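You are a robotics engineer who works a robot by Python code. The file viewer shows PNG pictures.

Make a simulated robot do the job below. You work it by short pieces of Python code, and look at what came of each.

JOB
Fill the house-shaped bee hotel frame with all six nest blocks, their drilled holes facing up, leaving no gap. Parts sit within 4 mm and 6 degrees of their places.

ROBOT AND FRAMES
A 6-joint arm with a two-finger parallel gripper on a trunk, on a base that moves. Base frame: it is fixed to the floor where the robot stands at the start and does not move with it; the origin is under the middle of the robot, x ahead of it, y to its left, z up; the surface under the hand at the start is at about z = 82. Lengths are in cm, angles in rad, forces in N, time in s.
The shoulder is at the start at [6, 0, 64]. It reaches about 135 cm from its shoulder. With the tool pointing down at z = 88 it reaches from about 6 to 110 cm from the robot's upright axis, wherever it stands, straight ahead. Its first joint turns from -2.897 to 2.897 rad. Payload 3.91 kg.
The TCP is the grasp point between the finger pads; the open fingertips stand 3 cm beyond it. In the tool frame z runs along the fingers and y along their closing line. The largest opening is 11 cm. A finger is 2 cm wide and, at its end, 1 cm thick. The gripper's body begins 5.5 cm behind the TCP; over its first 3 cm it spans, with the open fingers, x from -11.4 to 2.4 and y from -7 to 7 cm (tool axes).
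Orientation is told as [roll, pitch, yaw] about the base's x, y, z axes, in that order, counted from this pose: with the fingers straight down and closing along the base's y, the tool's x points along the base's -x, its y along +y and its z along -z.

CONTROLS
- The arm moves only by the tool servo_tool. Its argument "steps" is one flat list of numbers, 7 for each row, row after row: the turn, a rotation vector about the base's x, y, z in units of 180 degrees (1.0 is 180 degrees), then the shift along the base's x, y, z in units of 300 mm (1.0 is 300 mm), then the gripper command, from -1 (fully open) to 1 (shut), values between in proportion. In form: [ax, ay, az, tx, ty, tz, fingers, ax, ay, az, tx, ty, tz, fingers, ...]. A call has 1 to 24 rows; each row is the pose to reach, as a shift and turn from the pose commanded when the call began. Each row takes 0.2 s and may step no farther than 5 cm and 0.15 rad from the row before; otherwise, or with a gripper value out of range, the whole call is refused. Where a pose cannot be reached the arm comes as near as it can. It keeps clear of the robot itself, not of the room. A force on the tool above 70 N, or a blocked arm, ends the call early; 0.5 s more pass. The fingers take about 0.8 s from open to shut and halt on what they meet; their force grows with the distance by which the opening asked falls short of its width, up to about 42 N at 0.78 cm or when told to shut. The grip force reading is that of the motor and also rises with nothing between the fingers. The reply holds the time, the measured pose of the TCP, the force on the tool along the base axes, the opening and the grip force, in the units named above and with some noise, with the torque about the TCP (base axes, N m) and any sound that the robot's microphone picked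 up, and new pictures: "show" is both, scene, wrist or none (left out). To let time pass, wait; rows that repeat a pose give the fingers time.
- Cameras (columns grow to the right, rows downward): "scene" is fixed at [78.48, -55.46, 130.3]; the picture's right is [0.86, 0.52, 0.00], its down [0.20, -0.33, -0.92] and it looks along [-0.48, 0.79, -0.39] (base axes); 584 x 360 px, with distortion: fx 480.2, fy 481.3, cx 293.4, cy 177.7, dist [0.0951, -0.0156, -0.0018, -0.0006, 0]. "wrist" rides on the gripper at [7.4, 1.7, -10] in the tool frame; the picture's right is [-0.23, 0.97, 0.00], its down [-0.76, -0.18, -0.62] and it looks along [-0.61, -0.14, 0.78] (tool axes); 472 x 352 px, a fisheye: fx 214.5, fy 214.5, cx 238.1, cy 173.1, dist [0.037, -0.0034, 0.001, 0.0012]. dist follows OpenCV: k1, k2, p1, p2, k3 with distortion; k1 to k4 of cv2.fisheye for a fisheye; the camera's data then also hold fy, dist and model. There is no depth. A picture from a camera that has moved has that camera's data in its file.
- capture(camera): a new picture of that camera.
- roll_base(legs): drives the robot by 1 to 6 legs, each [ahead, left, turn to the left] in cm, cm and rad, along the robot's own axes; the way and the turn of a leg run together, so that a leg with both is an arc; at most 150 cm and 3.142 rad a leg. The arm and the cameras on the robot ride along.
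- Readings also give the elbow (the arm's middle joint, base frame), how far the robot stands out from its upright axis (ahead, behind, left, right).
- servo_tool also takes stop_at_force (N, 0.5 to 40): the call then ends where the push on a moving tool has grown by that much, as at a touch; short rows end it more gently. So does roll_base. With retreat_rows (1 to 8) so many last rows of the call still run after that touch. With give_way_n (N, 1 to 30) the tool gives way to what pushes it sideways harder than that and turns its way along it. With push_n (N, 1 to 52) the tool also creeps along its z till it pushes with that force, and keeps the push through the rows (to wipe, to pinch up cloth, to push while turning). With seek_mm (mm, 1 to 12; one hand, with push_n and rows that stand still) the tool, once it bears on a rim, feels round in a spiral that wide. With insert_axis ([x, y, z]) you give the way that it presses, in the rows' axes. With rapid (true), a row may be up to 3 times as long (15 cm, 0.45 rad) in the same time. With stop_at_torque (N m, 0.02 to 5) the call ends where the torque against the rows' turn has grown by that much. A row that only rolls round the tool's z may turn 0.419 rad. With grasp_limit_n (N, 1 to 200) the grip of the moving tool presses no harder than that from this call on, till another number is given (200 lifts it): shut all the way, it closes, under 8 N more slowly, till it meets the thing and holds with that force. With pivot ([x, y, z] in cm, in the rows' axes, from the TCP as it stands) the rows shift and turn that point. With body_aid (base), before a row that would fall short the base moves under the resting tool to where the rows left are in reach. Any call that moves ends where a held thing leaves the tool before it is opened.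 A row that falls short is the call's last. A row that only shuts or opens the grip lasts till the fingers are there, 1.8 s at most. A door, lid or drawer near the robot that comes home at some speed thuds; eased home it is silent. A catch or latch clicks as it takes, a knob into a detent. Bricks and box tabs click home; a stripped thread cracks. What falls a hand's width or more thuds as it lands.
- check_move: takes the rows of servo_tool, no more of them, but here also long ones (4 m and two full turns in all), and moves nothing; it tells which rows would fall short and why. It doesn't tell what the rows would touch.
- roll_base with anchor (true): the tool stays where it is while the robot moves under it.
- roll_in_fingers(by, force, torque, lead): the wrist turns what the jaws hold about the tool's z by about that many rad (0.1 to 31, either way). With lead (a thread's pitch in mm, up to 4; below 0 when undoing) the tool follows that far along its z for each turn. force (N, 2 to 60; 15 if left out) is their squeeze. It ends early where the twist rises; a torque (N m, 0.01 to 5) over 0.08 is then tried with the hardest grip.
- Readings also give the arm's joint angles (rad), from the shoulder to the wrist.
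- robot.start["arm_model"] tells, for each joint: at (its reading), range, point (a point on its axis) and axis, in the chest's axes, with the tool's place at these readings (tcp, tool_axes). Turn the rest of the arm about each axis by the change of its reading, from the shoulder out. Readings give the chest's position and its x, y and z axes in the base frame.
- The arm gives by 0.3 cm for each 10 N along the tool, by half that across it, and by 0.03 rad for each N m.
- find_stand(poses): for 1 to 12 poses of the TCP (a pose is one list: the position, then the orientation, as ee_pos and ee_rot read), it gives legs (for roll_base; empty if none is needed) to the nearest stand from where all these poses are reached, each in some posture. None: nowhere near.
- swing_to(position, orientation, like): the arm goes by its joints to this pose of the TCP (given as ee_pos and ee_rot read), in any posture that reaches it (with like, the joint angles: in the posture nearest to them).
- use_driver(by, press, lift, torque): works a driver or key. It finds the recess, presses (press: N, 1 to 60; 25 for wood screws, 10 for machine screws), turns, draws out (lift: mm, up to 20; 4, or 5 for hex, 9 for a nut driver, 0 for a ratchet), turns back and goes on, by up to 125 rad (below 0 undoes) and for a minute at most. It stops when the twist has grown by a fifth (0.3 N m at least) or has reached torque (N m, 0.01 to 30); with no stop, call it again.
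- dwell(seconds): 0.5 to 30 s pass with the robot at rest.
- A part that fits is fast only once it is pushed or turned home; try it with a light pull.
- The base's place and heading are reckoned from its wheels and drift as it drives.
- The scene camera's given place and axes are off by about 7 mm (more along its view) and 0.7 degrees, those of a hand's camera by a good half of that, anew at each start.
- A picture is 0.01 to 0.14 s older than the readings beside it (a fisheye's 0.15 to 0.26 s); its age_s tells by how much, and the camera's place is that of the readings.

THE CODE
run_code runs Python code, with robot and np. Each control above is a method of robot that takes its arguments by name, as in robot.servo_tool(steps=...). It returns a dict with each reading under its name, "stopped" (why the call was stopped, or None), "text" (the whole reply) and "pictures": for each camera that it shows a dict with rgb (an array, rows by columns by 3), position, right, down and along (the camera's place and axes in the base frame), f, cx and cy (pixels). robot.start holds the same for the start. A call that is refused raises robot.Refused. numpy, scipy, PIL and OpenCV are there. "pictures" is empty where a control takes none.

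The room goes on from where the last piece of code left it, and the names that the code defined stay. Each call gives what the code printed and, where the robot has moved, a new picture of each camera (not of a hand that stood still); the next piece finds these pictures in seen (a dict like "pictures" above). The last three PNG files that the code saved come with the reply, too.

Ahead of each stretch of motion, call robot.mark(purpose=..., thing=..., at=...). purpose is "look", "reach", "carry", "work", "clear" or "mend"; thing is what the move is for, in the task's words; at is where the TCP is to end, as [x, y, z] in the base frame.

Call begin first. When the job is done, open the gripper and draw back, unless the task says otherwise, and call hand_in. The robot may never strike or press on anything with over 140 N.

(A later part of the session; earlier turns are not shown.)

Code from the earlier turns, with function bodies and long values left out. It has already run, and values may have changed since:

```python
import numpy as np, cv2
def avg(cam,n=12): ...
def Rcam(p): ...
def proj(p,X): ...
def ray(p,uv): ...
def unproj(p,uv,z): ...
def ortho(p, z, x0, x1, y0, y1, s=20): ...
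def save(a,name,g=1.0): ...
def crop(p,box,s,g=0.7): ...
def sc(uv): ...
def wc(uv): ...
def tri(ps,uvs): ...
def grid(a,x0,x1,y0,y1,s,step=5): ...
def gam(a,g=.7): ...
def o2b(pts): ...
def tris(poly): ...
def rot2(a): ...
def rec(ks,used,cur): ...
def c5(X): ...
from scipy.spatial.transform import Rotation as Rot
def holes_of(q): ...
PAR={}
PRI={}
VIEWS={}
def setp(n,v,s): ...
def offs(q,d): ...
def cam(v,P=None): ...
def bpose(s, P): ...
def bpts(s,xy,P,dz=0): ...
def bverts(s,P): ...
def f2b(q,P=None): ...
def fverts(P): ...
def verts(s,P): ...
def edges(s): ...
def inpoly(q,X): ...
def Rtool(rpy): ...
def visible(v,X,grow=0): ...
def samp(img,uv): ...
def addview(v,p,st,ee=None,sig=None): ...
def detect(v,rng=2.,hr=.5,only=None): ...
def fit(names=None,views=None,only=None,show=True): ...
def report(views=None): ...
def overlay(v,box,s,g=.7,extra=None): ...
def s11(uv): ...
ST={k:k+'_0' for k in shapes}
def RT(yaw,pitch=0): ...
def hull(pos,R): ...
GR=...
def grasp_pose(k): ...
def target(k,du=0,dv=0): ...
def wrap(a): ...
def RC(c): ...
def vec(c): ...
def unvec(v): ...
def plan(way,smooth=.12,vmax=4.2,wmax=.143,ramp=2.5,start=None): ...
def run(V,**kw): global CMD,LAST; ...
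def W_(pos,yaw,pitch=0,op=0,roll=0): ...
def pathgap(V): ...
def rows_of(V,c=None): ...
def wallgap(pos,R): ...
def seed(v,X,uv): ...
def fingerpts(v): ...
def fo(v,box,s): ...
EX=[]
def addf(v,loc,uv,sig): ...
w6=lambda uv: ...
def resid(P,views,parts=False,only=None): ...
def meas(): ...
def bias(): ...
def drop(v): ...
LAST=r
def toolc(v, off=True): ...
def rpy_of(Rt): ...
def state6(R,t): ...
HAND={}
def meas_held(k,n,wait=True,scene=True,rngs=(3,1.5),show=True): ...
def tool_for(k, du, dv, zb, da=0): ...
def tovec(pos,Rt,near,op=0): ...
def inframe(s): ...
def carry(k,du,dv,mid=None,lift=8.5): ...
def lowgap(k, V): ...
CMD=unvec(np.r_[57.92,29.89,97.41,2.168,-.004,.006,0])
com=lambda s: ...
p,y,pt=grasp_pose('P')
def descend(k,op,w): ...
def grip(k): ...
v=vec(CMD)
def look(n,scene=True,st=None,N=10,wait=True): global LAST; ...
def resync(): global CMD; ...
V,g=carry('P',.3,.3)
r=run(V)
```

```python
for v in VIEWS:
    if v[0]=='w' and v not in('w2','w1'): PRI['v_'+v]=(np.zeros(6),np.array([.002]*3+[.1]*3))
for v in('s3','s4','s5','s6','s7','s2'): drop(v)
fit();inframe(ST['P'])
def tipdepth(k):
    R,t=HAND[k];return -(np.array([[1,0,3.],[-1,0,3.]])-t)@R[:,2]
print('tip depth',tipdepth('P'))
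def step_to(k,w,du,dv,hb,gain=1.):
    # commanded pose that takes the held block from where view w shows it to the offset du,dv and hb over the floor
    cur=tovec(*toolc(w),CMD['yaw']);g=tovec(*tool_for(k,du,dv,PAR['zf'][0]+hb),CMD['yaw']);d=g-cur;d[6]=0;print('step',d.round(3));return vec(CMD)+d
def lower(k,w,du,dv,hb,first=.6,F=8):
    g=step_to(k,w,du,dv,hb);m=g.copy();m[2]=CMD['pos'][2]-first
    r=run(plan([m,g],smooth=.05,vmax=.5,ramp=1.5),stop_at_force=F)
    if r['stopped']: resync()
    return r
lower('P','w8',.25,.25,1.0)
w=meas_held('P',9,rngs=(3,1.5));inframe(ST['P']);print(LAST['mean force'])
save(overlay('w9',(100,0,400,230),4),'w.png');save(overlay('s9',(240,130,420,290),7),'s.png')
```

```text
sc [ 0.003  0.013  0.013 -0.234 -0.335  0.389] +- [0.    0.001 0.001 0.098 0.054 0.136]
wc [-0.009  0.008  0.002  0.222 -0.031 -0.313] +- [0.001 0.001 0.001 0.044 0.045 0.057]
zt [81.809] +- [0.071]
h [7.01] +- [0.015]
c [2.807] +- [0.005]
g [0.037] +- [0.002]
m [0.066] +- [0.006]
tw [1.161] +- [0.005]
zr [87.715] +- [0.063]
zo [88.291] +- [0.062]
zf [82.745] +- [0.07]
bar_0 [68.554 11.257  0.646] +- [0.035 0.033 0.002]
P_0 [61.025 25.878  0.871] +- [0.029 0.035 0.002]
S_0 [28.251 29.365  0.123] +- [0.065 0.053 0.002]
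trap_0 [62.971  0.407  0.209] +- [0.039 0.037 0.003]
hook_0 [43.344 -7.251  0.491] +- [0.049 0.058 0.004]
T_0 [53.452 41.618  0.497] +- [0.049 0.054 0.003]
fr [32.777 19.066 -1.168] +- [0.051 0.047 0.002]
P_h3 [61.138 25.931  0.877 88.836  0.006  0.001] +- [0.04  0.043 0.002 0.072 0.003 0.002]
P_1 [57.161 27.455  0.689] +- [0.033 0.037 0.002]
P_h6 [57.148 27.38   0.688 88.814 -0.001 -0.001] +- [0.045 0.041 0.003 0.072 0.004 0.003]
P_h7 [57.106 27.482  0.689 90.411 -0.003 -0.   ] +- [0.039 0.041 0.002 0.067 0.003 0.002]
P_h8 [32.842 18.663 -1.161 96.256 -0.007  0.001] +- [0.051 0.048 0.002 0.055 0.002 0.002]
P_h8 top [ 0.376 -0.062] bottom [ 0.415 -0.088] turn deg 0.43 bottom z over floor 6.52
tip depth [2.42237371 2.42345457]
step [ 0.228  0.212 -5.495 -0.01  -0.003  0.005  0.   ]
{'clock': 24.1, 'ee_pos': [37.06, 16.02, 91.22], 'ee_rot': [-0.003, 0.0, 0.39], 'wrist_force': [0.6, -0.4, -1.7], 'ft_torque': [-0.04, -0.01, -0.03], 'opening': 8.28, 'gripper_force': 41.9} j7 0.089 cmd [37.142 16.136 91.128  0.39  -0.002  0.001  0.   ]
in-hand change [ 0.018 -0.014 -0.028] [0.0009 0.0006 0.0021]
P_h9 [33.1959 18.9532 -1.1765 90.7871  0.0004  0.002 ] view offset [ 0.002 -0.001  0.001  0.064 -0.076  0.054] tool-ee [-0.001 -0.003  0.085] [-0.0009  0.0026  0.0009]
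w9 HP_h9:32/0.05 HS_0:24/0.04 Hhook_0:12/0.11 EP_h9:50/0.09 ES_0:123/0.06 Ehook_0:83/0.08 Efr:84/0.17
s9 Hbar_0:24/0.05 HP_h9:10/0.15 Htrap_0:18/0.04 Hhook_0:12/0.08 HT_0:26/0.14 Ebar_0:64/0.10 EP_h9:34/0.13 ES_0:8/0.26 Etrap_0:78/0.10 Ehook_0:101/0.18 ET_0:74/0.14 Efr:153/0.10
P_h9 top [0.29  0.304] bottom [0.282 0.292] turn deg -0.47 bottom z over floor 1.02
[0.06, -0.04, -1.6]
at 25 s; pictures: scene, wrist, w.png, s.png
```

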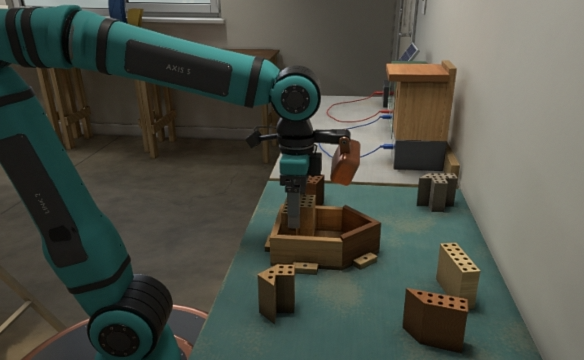

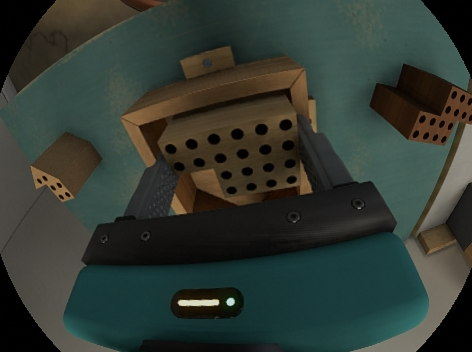

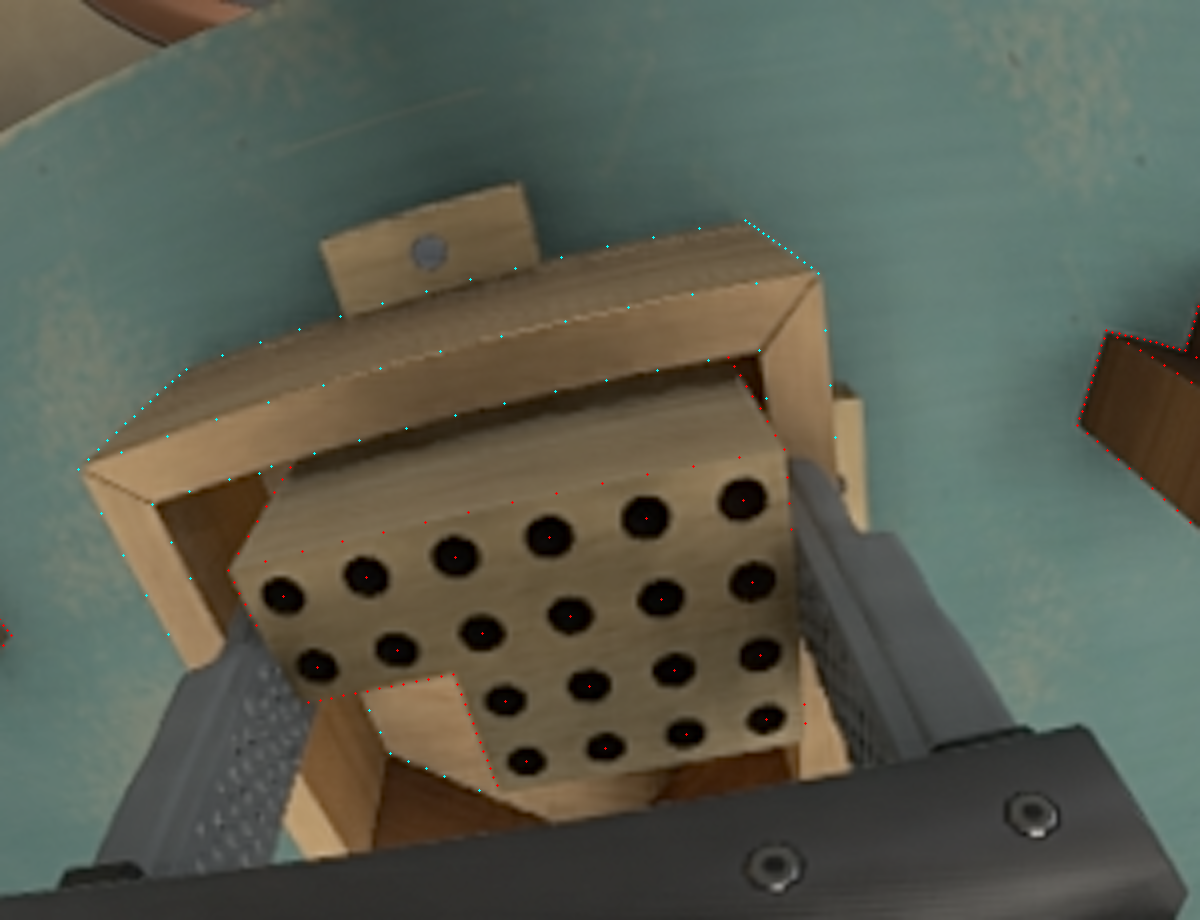

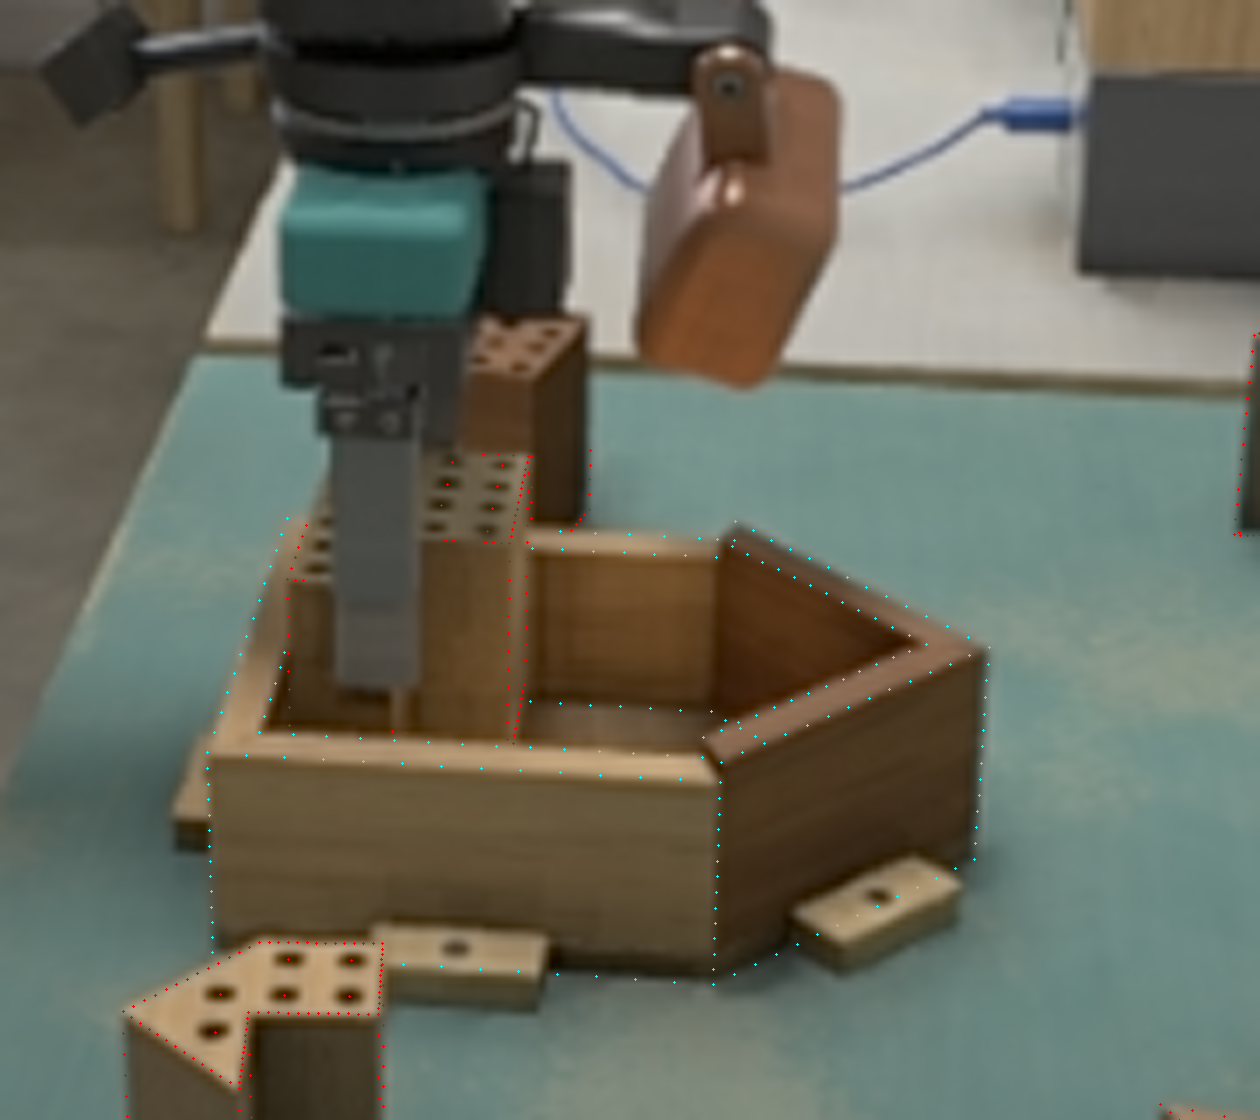

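```python
def snug(k,w,du,dv,hb,F=5):
    g=step_to(k,w,du,dv,hb);c=vec(CMD);r=run([c+(g-c)*f for f in(.4,.75,1)],stop_at_force=F)
    if r['stopped']: resync()
    return r
snug('P','w9',-.15,-.15,.55)
w=meas_held('P',10,rngs=(3,1.5));inframe(ST['P']);print(LAST['mean force'],np.array(LAST['mean force'][:2])@rot2(PAR['fr'][2]))
save(overlay('w10',(100,0,400,230),4),'w.png')
```

```text
step [-0.593  0.224 -0.473  0.008 -0.002 -0.001  0.   ]
{'clock': 25.5, 'ee_pos': [36.5, 16.22, 90.9], 'ee_rot': [-0.003, -0.001, 0.398], 'wrist_force': [2.4, -0.7, -0.7], 'ft_torque': [0.05, -0.07, -0.04], 'opening': 8.28, 'gripper_force': 42.4} j7 0.094 cmd [36.549 16.359 90.655  0.398 -0.004 -0.001  0.   ]
in-hand change [-0.007  0.003  0.003] [0.0011 0.0024 0.0011]
P_h10 [32.573  19.0965 -1.1691 90.3696 -0.0005  0.0013] view offset [ 0.    -0.    -0.    -0.141 -0.1   -0.02 ] tool-ee [-0.056 -0.043  0.017] [-0.0009 -0.      0.0014]
w10 HP_h10:40/0.05 HS_0:26/0.04 Hhook_0:12/0.10 EP_h10:55/0.09 ES_0:126/0.06 Ehook_0:78/0.12 Efr:67/0.52
s10 Hbar_0:24/0.05 HP_h10:8/0.13 Htrap_0:18/0.04 Hhook_0:12/0.08 HT_0:26/0.14 Ebar_0:66/0.09 EP_h10:33/0.12 ES_0:8/0.16 Etrap_0:78/0.10 Ehook_0:101/0.18 ET_0:74/0.15 Efr:154/0.27
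P_h10 top [-0.106 -0.179] bottom [-0.106 -0.189] turn deg -0.04 bottom z over floor 0.61
[2.27, -0.13, 0.03] [1.00868371 2.03773334]
at 26 s; pictures: scene, wrist, w.png
```

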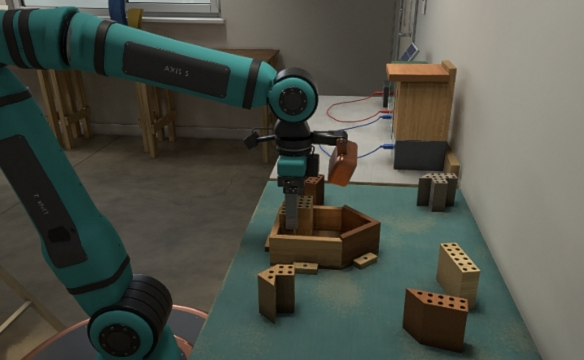

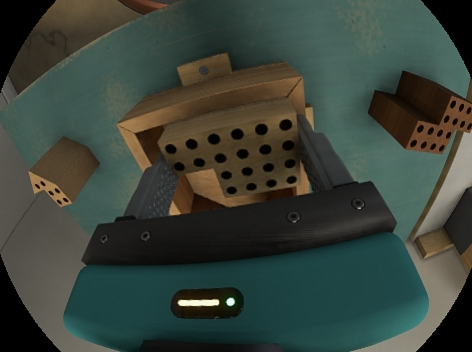

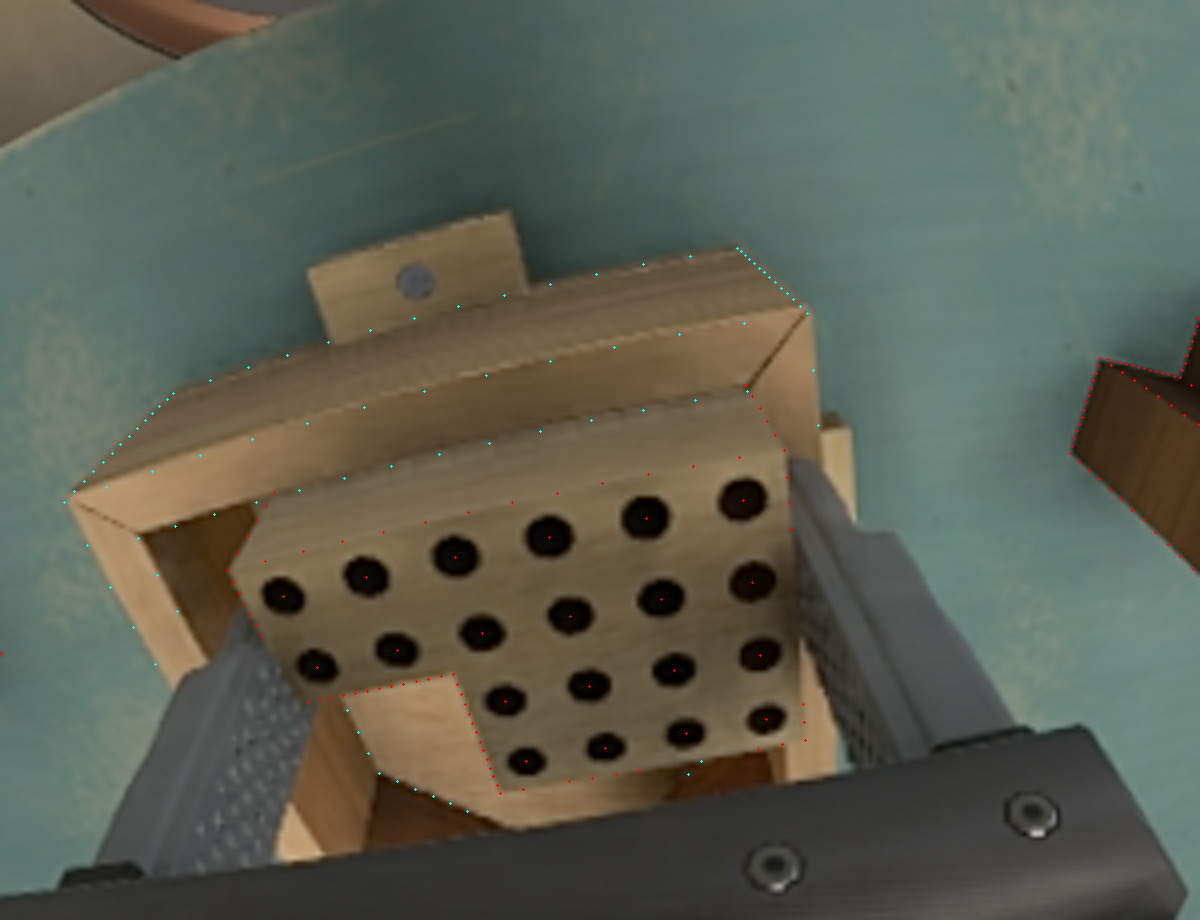

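```python
for v in list(VIEWS):
    if v not in('w10','s10'): drop(v)
EX.clear()
for n in('P_0','P_1','P_h3','P_h6','P_h7','P_h8','P_h9'): PAR.pop(n);PRI.pop(n)
def loosen(n,s): PRI[n]=(PAR[n].copy(),np.array(s))
def refit(vs,extra=(),rngs=(3,1.5),show=True):
    ns=['fr']+[s for s in ST.values() if '_in' in s]
    for n in ns:
        if n not in extra: loosen(n,[.1,.1,.01])
    ns=list(dict.fromkeys(ns+list(extra)+['v_'+v for v in vs if v[0]=='w']))
    for g in rngs:
        for v in vs: detect(v,g,.6)
        fit(ns,vs,show=False)
    if show:
        print('fr',PAR['fr'].round(4),'view',[PAR['v_'+v].round(3) for v in vs if v[0]=='w']);report(vs)
        for s in ST.values():
            if '_in' in s: inframe(s)
def meas_held(k,n,wait=True,scene=True,rngs=(4,2,1.5),show=True):
    s='%s_h%s'%(k,n);prev=ST[k];ST[k]=s;setp(s,np.zeros(6),1)
    look(n,scene=scene,wait=wait);w='w%s'%n;vs=[w]+(['s%s'%n] if scene else []);tp,tR=toolc(w)
    if k in HAND: R,t=tR@HAND[k][0],tp+tR@HAND[k][1]
    else: R,t=bpose(prev,PAR)
    setp(s,state6(R,t),np.array([.5,.5,.05,.5,.05,.05]))
    for v in vs: detect(v,rngs[0],.6)
    fit([s,'v_'+w],vs,show=False)
    refit(vs,[s],rngs[1:],show)
    tp,tR=toolc(w);R,t=bpose(s,PAR);new=(tR.T@R,tR.T@(t-tp))
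    if k in HAND: print('in-hand change',(new[1]-HAND[k][1]).round(3),Rot.from_matrix(new[0]@HAND[k][0].T).as_rotvec().round(4))
    HAND[k]=new;print(s,PAR[s].round(4),'tips',tipdepth(k).round(2),'force',LAST.get('mean force'));return w
refit(['w10','s10'],['P_h10']);inframe('P_h10')
GR['S']=((1.,1.5),90,0,2.2,2)
def release(k,op):
    robot.mark(purpose='clear',thing=NAME[k],at=[float(x) for x in CMD['pos']+[0,0,3]])
    v=vec(CMD);v[6]=op;r=run([v]);s=ST[k];ST[k]=k+'_in';setp(ST[k],PAR[s][:3],np.array([.3,.3,.05]));HAND.pop(k);return r
NAME={'P':'P-shaped nest block','S':'S-shaped nest block','hook':'small roof nest block','T':'grey T-shaped nest block','trap':'trapezoid nest block','bar':'straight nest block'}
def toward(k,op,rise=3.,hov=4.5,mid=None):
    p,y,pt=grasp_pose(k);c0=vec(CMD);a=c0.copy();a[2]+=rise;g=W_(p+[0,0,hov],y,pt,op);zt=max(a[2]+1.5,g[2]+1.)
    b=a+(g-a)*.12;b[2]=zt;b[6]=a[6];c=a+(g-a)*.88;c[2]=zt;c[6]=op
    V=plan([a,b]+([] if mid is None else [mid(a,g,zt)])+[c,g],smooth=.12,vmax=3.2);return V,p
def tipgap(V):
    out=9
    for v in V:
        Rt=RC(unvec(v)).as_matrix()@np.diag([-1.,1,-1]);X=v[:3]+np.array([(x,s*(v[6]/2+t),3) for x in(-1,0,1) for s in(-1,1) for t in(0,.5,1)])@Rt.T
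        for j,s in ST.items():
            W=bverts(s,PAR);n=len(W)//2
            if inpoly(W[:n],X).any(): out=min(out,X[:,2].min()-W[0,2])
    return out
release('P',9.4)
V,p=toward('S',7.4);print(len(V),tipgap(V),pathgap(V));assert tipgap(V)>.8
robot.mark(purpose='reach',thing=NAME['S'],at=[float(x) for x in p])
r=run(V);look(11);refit(['w11','s11'])
save(overlay('w11',(0,0,472,230),3),'w.png');save(overlay('s11',(240,130,420,290),7),'s.png')
```

```text
fr [32.675  19.0923 -1.1699] view [array([ 0.002, -0.001, -0.   , -0.111, -0.088, -0.019])]
w10 HP_h10:40/0.05 HS_0:26/0.03 Hhook_0:12/0.09 EP_h10:57/0.10 ES_0:126/0.07 Ehook_0:77/0.08 Efr:73/0.17
s10 Hbar_0:24/0.05 HP_h10:8/0.14 Htrap_0:18/0.04 Hhook_0:12/0.08 HT_0:26/0.14 Ebar_0:66/0.09 EP_h10:34/0.13 ES_0:8/0.16 Etrap_0:78/0.10 Ehook_0:101/0.18 ET_0:74/0.15 Efr:159/0.11
P_h10 top [-0.063 -0.09 ] bottom [-0.059 -0.108] turn deg 0.0 bottom z over floor 0.61
{'clock': 26.8, 'ee_pos': [36.47, 16.24, 90.89], 'ee_rot': [-0.002, -0.001, 0.396], 'wrist_force': [1.0, -0.7, 3.1], 'ft_torque': [0.07, 0.03, -0.02], 'opening': 9.36, 'gripper_force': 0.0} j7 0.094 cmd [36.549 16.359 90.655  0.398 -0.004 -0.001  9.4  ]
12 1.2400966878280428 21.05054553003565
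{'clock': 29.8, 'ee_pos': [30.43, 33.84, 94.32], 'ee_rot': [-0.009, 0.002, 1.693], 'wrist_force': [0.1, -0.2, 0.5], 'ft_torque': [0.0, 0.04, 0.01], 'opening': 7.43, 'gripper_force': 0.0} j7 -0.738 cmd [30.522 33.888 94.119  1.693  0.     0.     7.4  ]
fr [32.636  19.1286 -1.1656] view [array([-0.001,  0.002, -0.002,  0.107, -0.076, -0.025])]
w11 HS_0:32/0.09 HT_0:4/0.05 ES_0:130/0.08 ET_0:76/0.12 Efr:43/0.18
s11 Hbar_0:24/0.05 HP_in:40/0.07 HS_0:32/0.20 Htrap_0:18/0.04 Hhook_0:12/0.08 HT_0:26/0.13 Ebar_0:64/0.09 EP_in:51/0.14 ES_0:48/0.24 Etrap_0:78/0.09 Ehook_0:101/0.17 ET_0:74/0.15 Efr:160/0.11
P_in top [ 0.047 -0.043] bottom [ 0.047 -0.043] turn deg -0.09 bottom z over floor 0.0
at 30 s; pictures: scene, wrist, w.png, s.png
```

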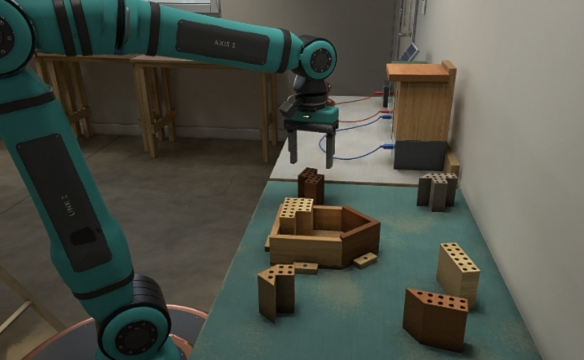

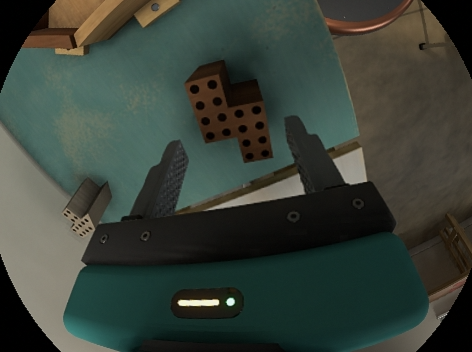

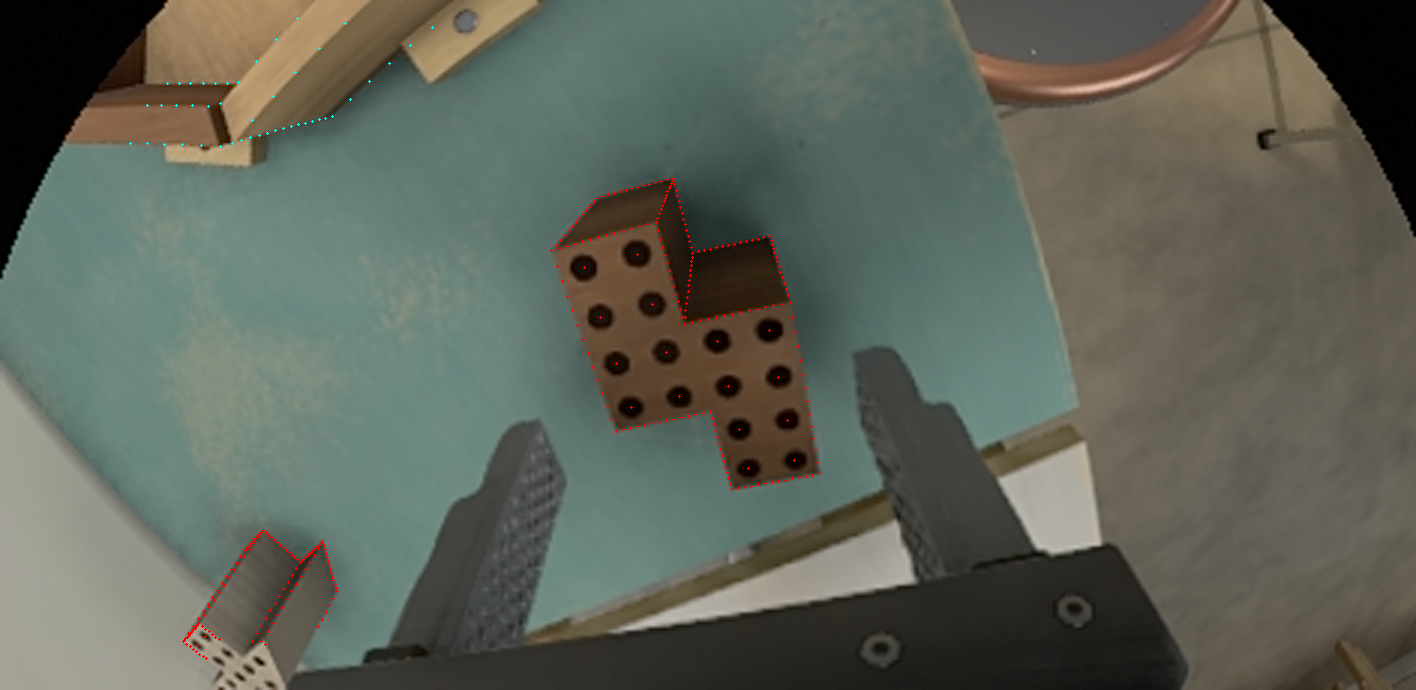

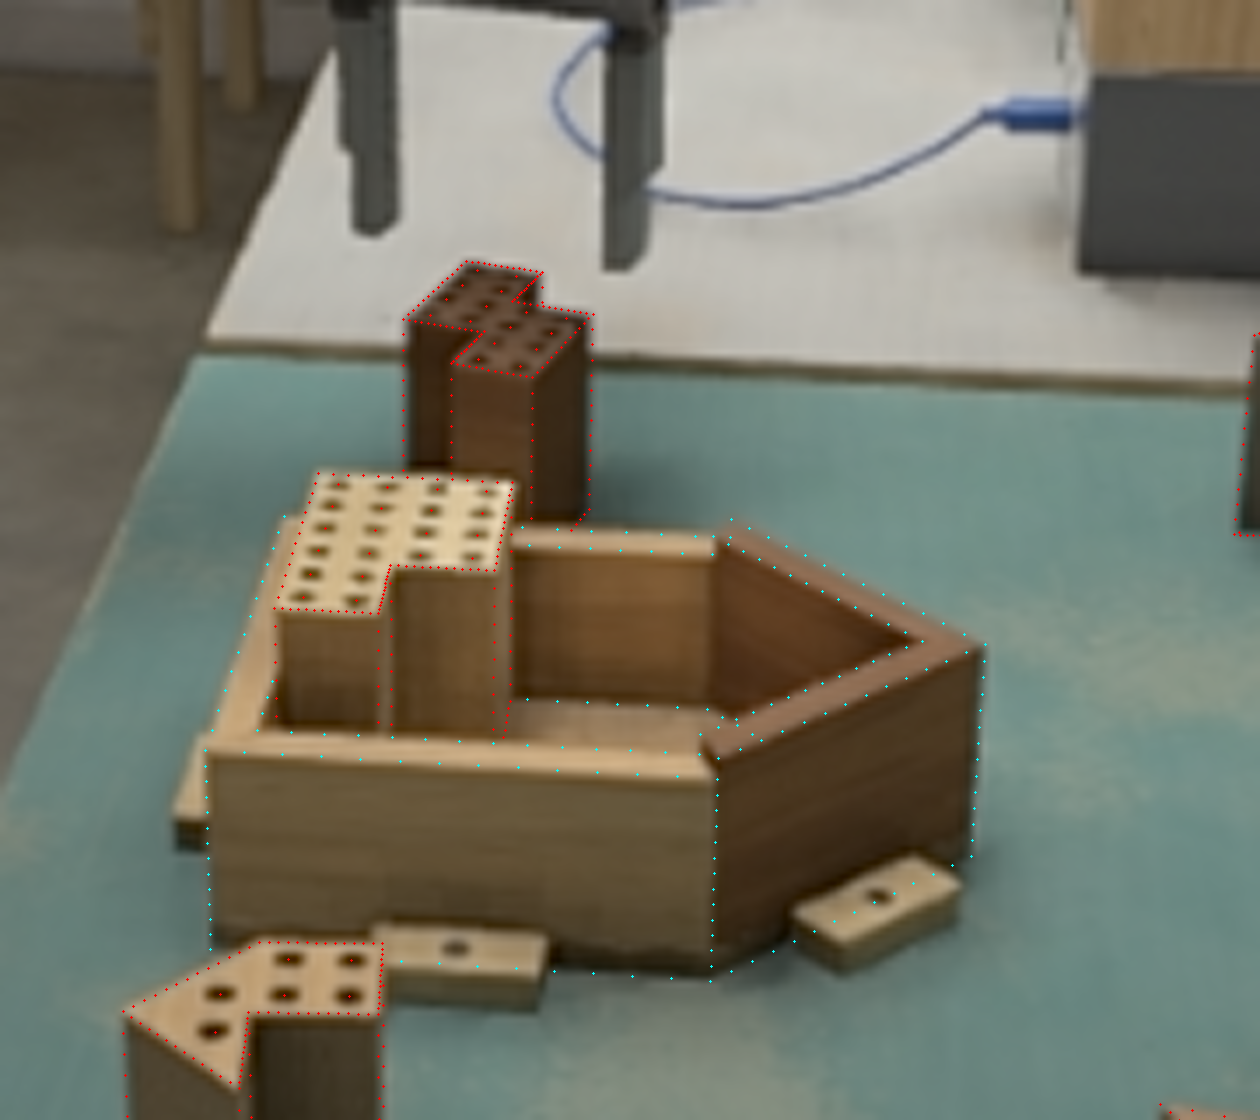

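```python
def pick(k,op,w,n):
    r=descend(k,op,w);assert not r['stopped']
    r=grip(k);assert not r['stopped'];meas_held(k,n,wait=False,show=False)
    robot.mark(purpose='carry',thing=NAME[k],at=[float(x) for x in tool_for(k,0,0,PAR['zf'][0])[0]])
    v=vec(CMD);v[2]+=1.2;r=run(plan([v],vmax=.7,ramp=2));assert not r['stopped'];return meas_held(k,n+1,show=False)
GR['S']=((1.,1.5),90,0,2.0,2)
w=pick('S',7.4,'w11',12)
save(overlay(w,(100,20,400,230),4),'w.png')
```

```text
step [ 0.133 -0.129 -4.593 -0.    -0.001  0.005  0.   ]
{'clock': 31.6, 'ee_pos': [30.54, 33.6, 89.62], 'ee_rot': [-0.003, -0.005, 1.692], 'wrist_force': [0.4, -0.4, 0.5], 'ft_torque': [0.0, 0.01, -0.02], 'opening': 7.43, 'gripper_force': 0.0} j7 -0.749 cmd [30.655 33.759 89.527  1.693 -0.001  0.005  7.4  ]
{'clock': 32.5, 'ee_pos': [30.55, 33.59, 89.63], 'ee_rot': [0.002, -0.003, 1.693], 'wrist_force': [0.2, -0.8, 0.4], 'ft_torque': [0.02, 0.01, -0.01], 'opening': 5.46, 'gripper_force': 42.3} j7 -0.75 cmd [30.655 33.759 89.527  1.693 -0.001  0.005  0.   ]
S_h12 [28.1309 29.3363  0.1202 88.8403  0.0003 -0.0021] tips [2.16 2.16] force [0.28, 0.39, 0.46]
{'clock': 33.5, 'ee_pos': [30.47, 33.68, 90.87], 'ee_rot': [0.0, -0.003, 1.693], 'wrist_force': [-0.1, -0.1, -0.5], 'ft_torque': [-0.02, 0.02, -0.01], 'opening': 5.46, 'gripper_force': 42.1} j7 -0.747 cmd [30.655 33.759 90.727  1.693 -0.001  0.005  0.   ]
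in-hand change [0.001 0.001 0.002] [ 0.0009  0.0001 -0.0002]
S_h13 [28.071  29.4247  0.1204 90.1149 -0.0004 -0.0035] tips [2.16 2.16] force [0.03, 0.06, -0.86]
at 34 s; pictures: scene, wrist, w.png
```

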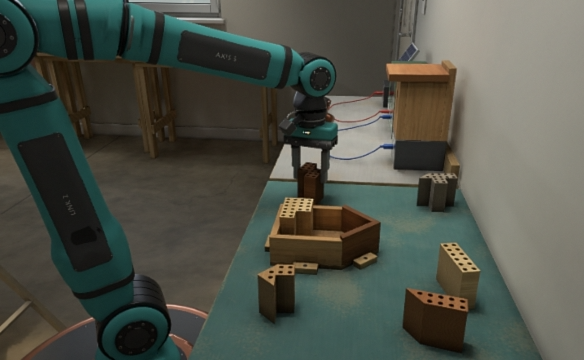

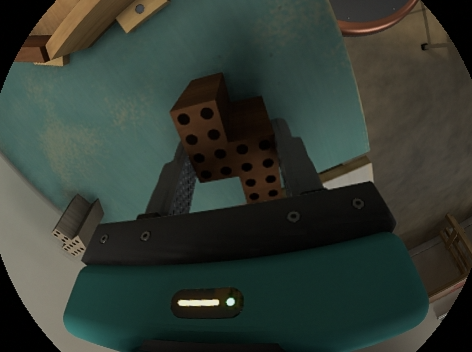

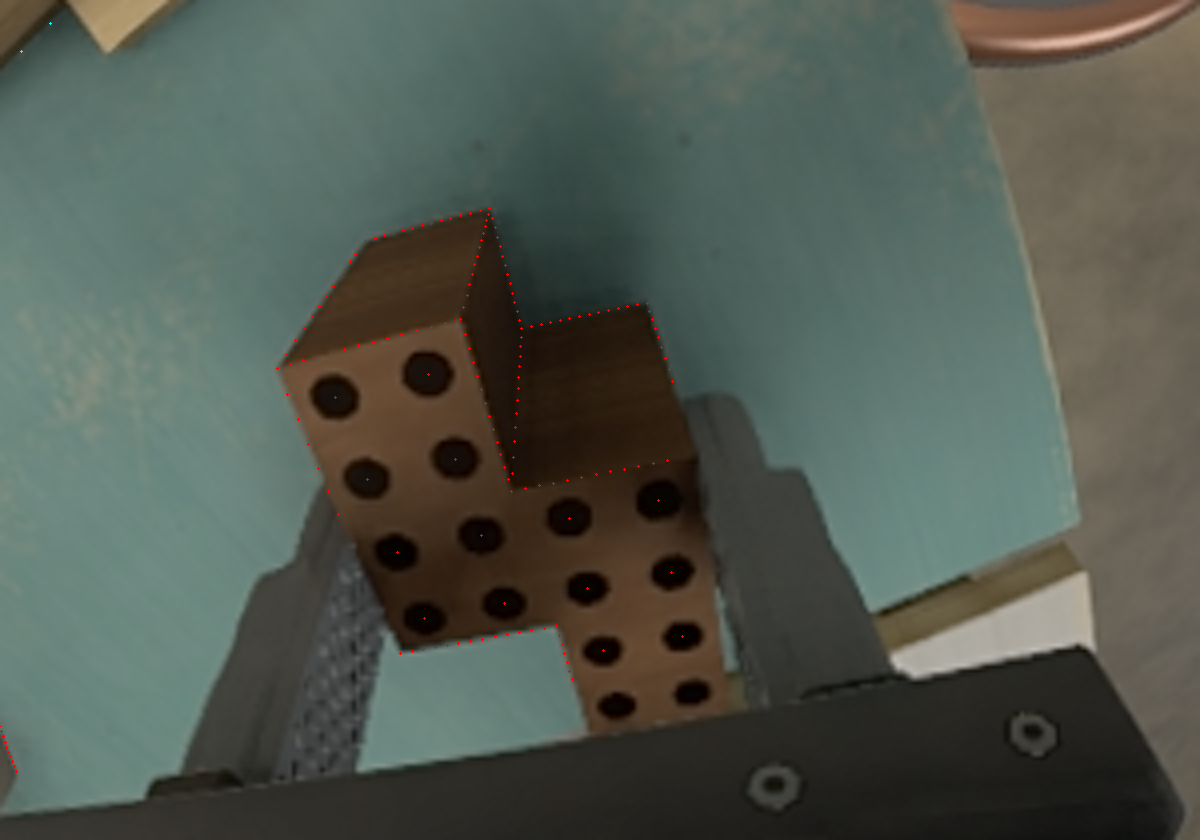

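```python
def carry(k,du,dv,near=23.,mid=None,hb=7.7):
    c0=vec(CMD);g=tovec(*tool_for(k,du,dv,PAR['zf'][0]+hb),np.radians(near))
    zt=g[2]+1.3;a=c0.copy();a[2]+=3.;b=c0+(g-c0)*.12;b[2]=zt-.2;b[:2]=c0[:2]+(g-c0)[:2]*.05;c=c0+(g-c0)*.92;c[2]=zt
    return plan([a,b]+([] if mid is None else [mid(c0,g,zt)])+[c,g],smooth=.15,vmax=3.2),g
V,g=carry('S',.15,.35);print(len(V),pathgap(V),lowgap('S',V));assert pathgap(V)>1.5 and lowgap('S',V)>.5
r=run(V);assert not r['stopped']
w=meas_held('S',14);inframe(ST['S'])
save(overlay(w,(100,0,400,230),4),'w.png');save(overlay('s14',(240,130,420,290),7),'s.png')
```

```text
12 19.66014964879711 0.6898757729606757
{'clock': 37.0, 'ee_pos': [39.75, 12.77, 98.49], 'ee_rot': [-0.005, -0.002, 0.409], 'wrist_force': [0.1, 0.3, -0.3], 'ft_torque': [0.02, 0.03, -0.02], 'opening': 5.46, 'gripper_force': 41.8} j7 -0.042 cmd [39.981 12.948 98.296  0.406 -0.003  0.003  0.   ]
fr [32.6374 19.0954 -1.1658] view [array([-0.   ,  0.001, -0.001, -0.015, -0.042,  0.039])]
w14 HP_in:40/0.05 HS_h14:28/0.06 Hhook_0:12/0.08 EP_in:64/0.10 ES_h14:88/0.10 Ehook_0:75/0.10 Efr:79/0.12
s14 Hbar_0:24/0.05 HS_h14:12/0.27 Htrap_0:18/0.04 Hhook_0:12/0.08 HT_0:26/0.13 Ebar_0:64/0.11 EP_in:23/0.17 ES_h14:90/0.19 Etrap_0:78/0.10 Ehook_0:102/0.17 ET_0:74/0.15 Efr:139/0.09
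P_in top [ 0.006 -0.048] bottom [ 0.006 -0.048] turn deg -0.0 bottom z over floor 0.0
in-hand change [ 0.009  0.003 -0.006] [-0.      0.0002 -0.0005]
S_h14 [34.9769 13.7059 -1.1635 97.6575 -0.0084  0.0002] tips [2.17 2.16] force [-0.34, -0.31, -0.99]
S_h14 top [0.251 0.034] bottom [0.304 0.009] turn deg 0.14 bottom z over floor 7.91
at 38 s; pictures: scene, wrist, w.png, s.png
```

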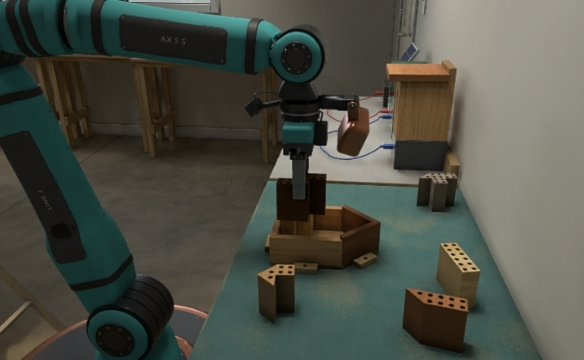

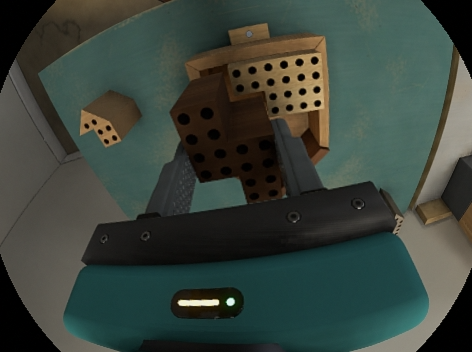

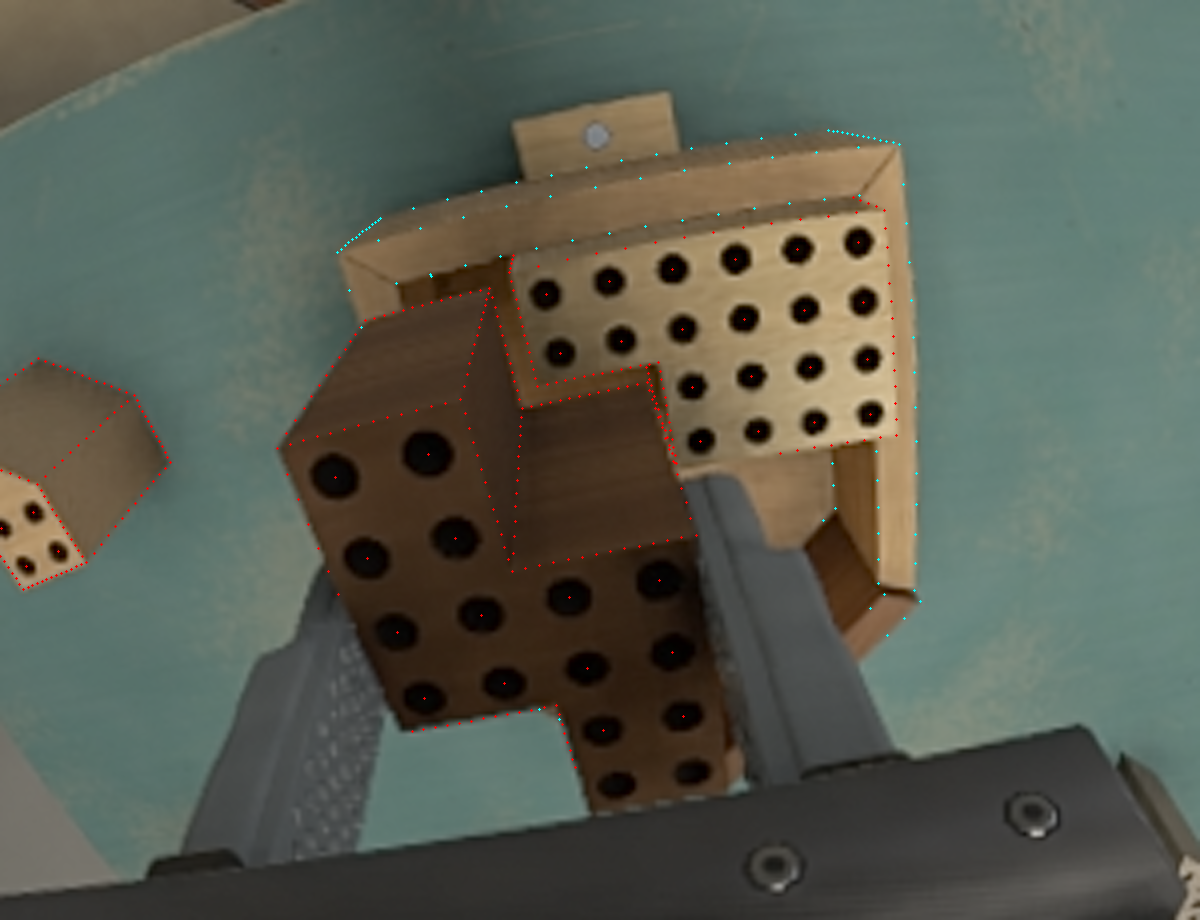

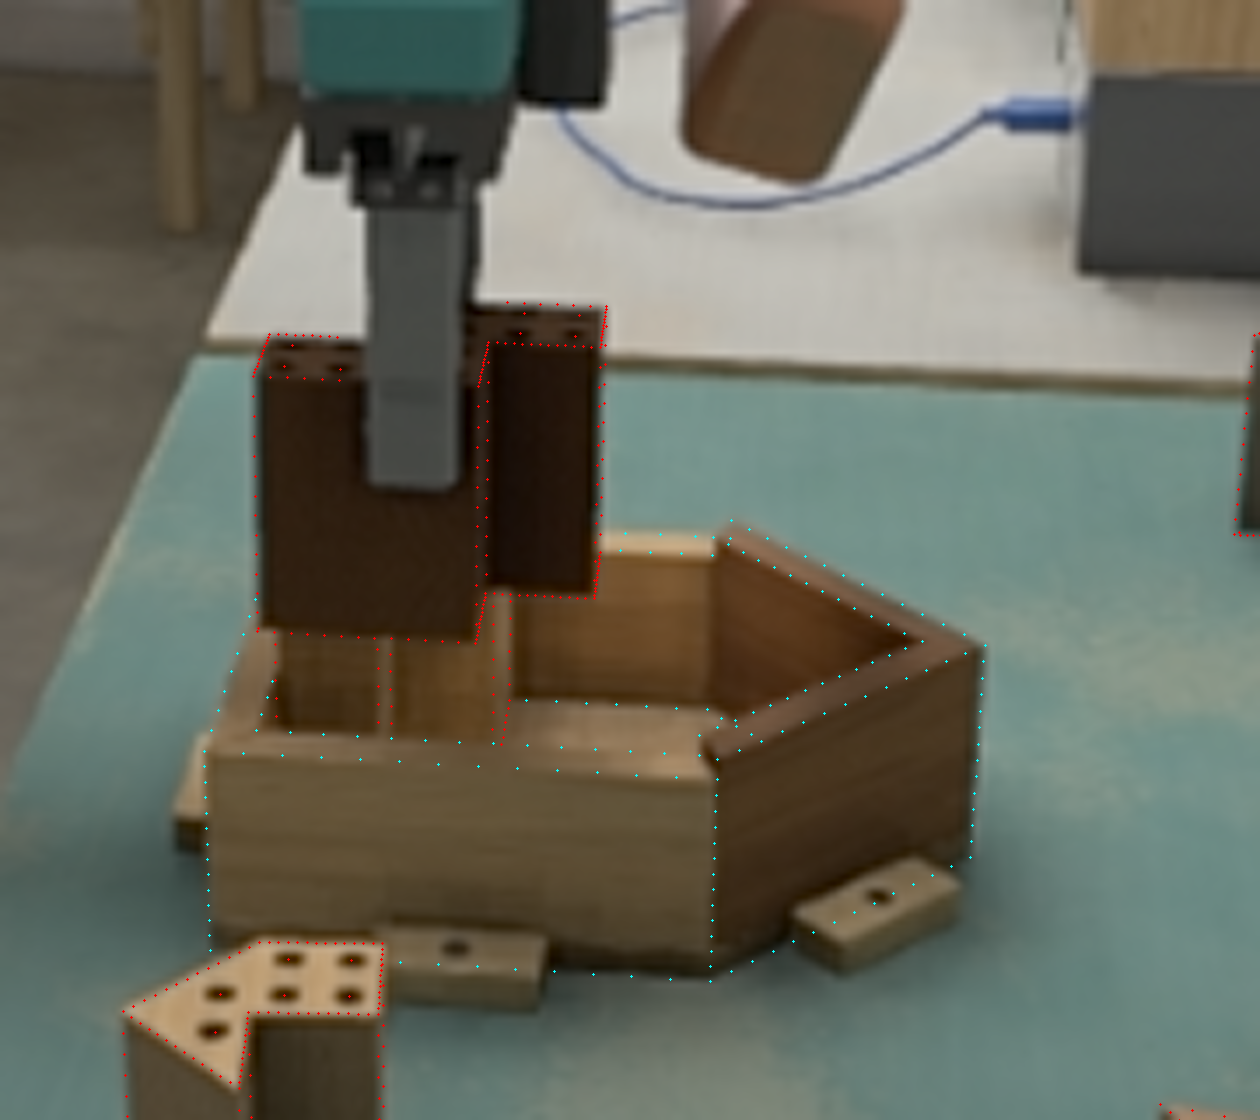

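```python
lower('S','w14',.09,.2,5.4,first=.4)
w=meas_held('S',15);inframe(ST['S'])
save(overlay(w,(100,0,400,230),4),'w.png')
```

```text
step [ 0.089  0.207 -2.51  -0.002 -0.004  0.008  0.   ]
{'clock': 39.2, 'ee_pos': [39.96, 13.12, 96.03], 'ee_rot': [0.004, -0.006, 0.408], 'wrist_force': [-0.4, -0.4, -0.8], 'ft_torque': [0.01, 0.01, 0.0], 'opening': 5.46, 'gripper_force': 41.5} j7 -0.042 cmd [40.07  13.155 95.786  0.404 -0.007  0.01   0.   ]
fr [32.6253 19.0923 -1.1659] view [array([ 0.001, -0.   ,  0.001, -0.088, -0.21 , -0.037])]
w15 HP_in:36/0.05 HS_h15:28/0.06 Hhook_0:12/0.11 EP_in:62/0.12 ES_h15:74/0.13 Ehook_0:83/0.08 Efr:87/0.14
s15 Hbar_0:24/0.05 HS_h15:12/0.10 Htrap_0:18/0.04 Hhook_0:12/0.08 HT_0:26/0.13 Ebar_0:65/0.10 EP_in:6/0.25 ES_h15:86/0.17 Etrap_0:78/0.10 Ehook_0:102/0.17 ET_0:74/0.15 Efr:144/0.09
P_in top [-0.061 -0.023] bottom [-0.061 -0.023] turn deg 0.27 bottom z over floor 0.0
in-hand change [ 0.006 -0.002 -0.004] [-0.0026 -0.0033 -0.0005]
S_h15 [35.1965 14.1466 -1.1626 95.1587  0.006  -0.0017] tips [2.17 2.17] force [0.24, -0.26, -1.03]
S_h15 top [-0.07   0.425] bottom [-0.104  0.452] turn deg 0.19 bottom z over floor 5.41
at 40 s; pictures: scene, wrist, w.png
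```

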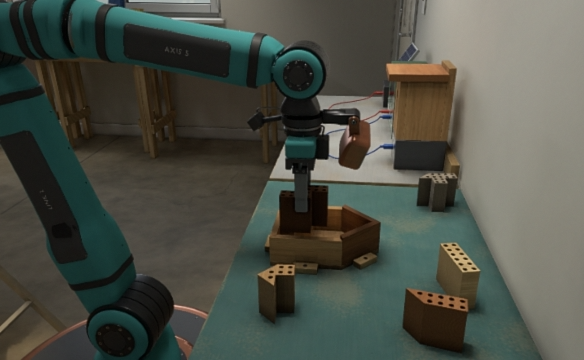

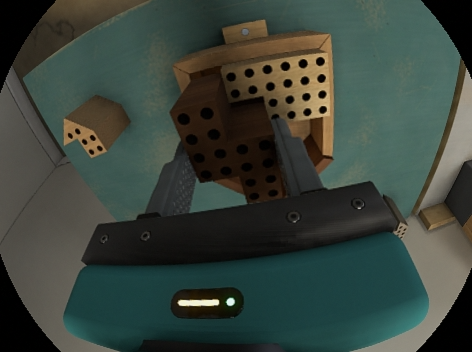

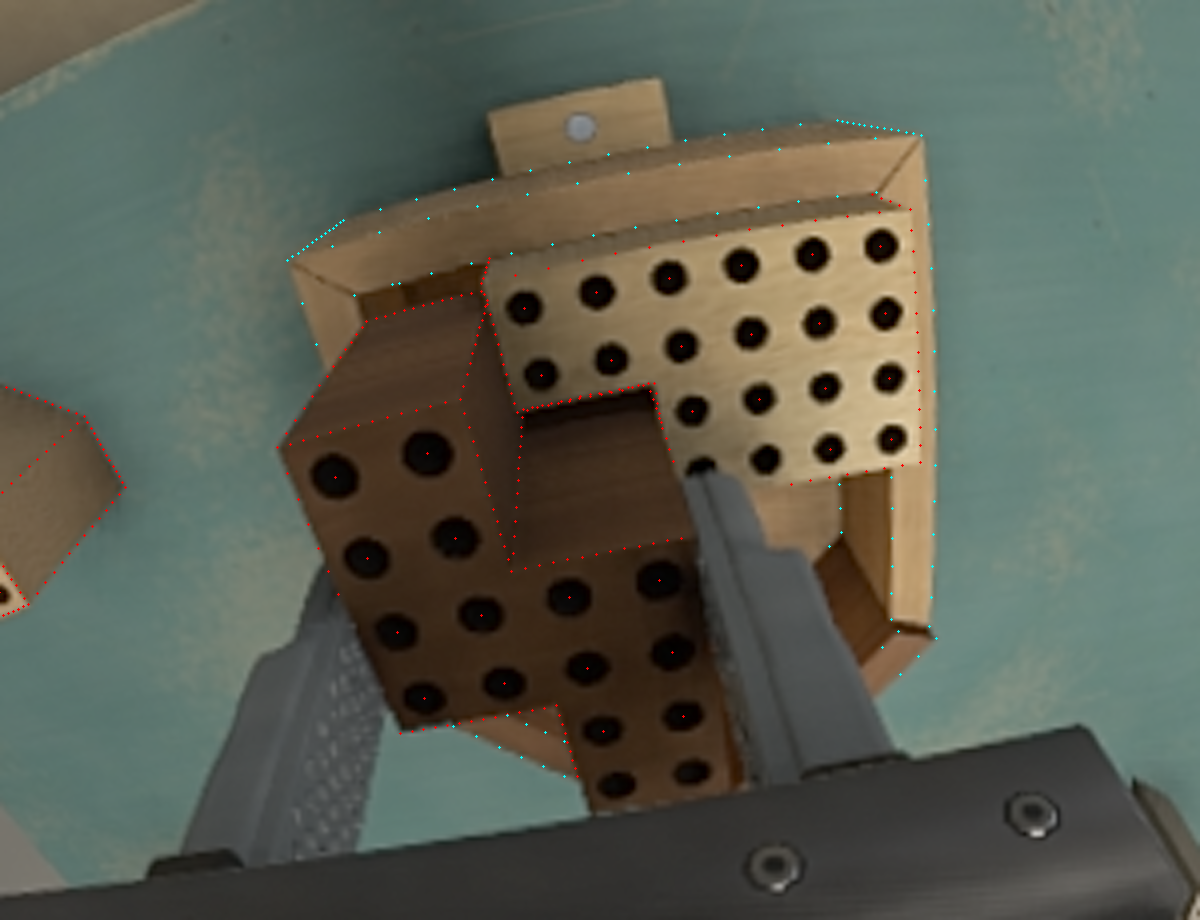

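```python
g=step_to('S','w15',-.04,.15,2.7);c=vec(CMD);g[4:6]=c[4:6]+.5*(g[4:6]-c[4:6])
r=run(plan([g],vmax=.5,ramp=1.5),stop_at_force=8)
if r['stopped']: resync()
w=meas_held('S',16);inframe(ST['S'])
save(overlay(w,(100,0,400,230),4),'w.png');save(overlay('s16',(240,130,420,290),7),'s.png')
```

```text
step [-0.24  -0.13  -2.706 -0.003  0.004 -0.005  0.   ]
{'clock': 41.5, 'ee_pos': [39.76, 12.89, 93.27], 'ee_rot': [0.003, -0.006, 0.401], 'wrist_force': [0.6, 0.2, 0.0], 'ft_torque': [-0.02, 0.01, 0.0], 'opening': 5.46, 'gripper_force': 42.1} j7 -0.037 cmd [39.83  13.025 93.08   0.4   -0.005  0.008  0.   ]
fr [32.6274 19.0892 -1.1652] view [array([ 0.002,  0.   ,  0.001, -0.129, -0.048, -0.074])]
w16 HP_in:32/0.03 HS_h16:28/0.08 Hhook_0:12/0.07 EP_in:67/0.12 ES_h16:56/0.08 Ehook_0:88/0.10 Efr:80/0.14
s16 Hbar_0:24/0.05 HP_in:2/0.05 HS_h16:12/0.10 Htrap_0:18/0.04 Hhook_0:12/0.09 HT_0:26/0.13 Ebar_0:65/0.10 EP_in:2/0.49 ES_h16:69/0.20 Etrap_0:78/0.10 Ehook_0:102/0.17 ET_0:74/0.15 Efr:135/0.08
P_in top [-0.06 -0.03] bottom [-0.06 -0.03] turn deg 0.16 bottom z over floor 0.0
in-hand change [ 0.     0.002 -0.028] [-0.0036  0.0056  0.0001]
S_h16 [34.9509 13.9892 -1.1714 92.5882  0.0077  0.0051] tips [2.18 2.16] force [-0.07, 0.58, -1.19]
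S_h16 top [0.015 0.105] bottom [-0.049  0.094] turn deg -0.35 bottom z over floor 2.8
at 42 s; pictures: scene, wrist, w.png, s.png
```

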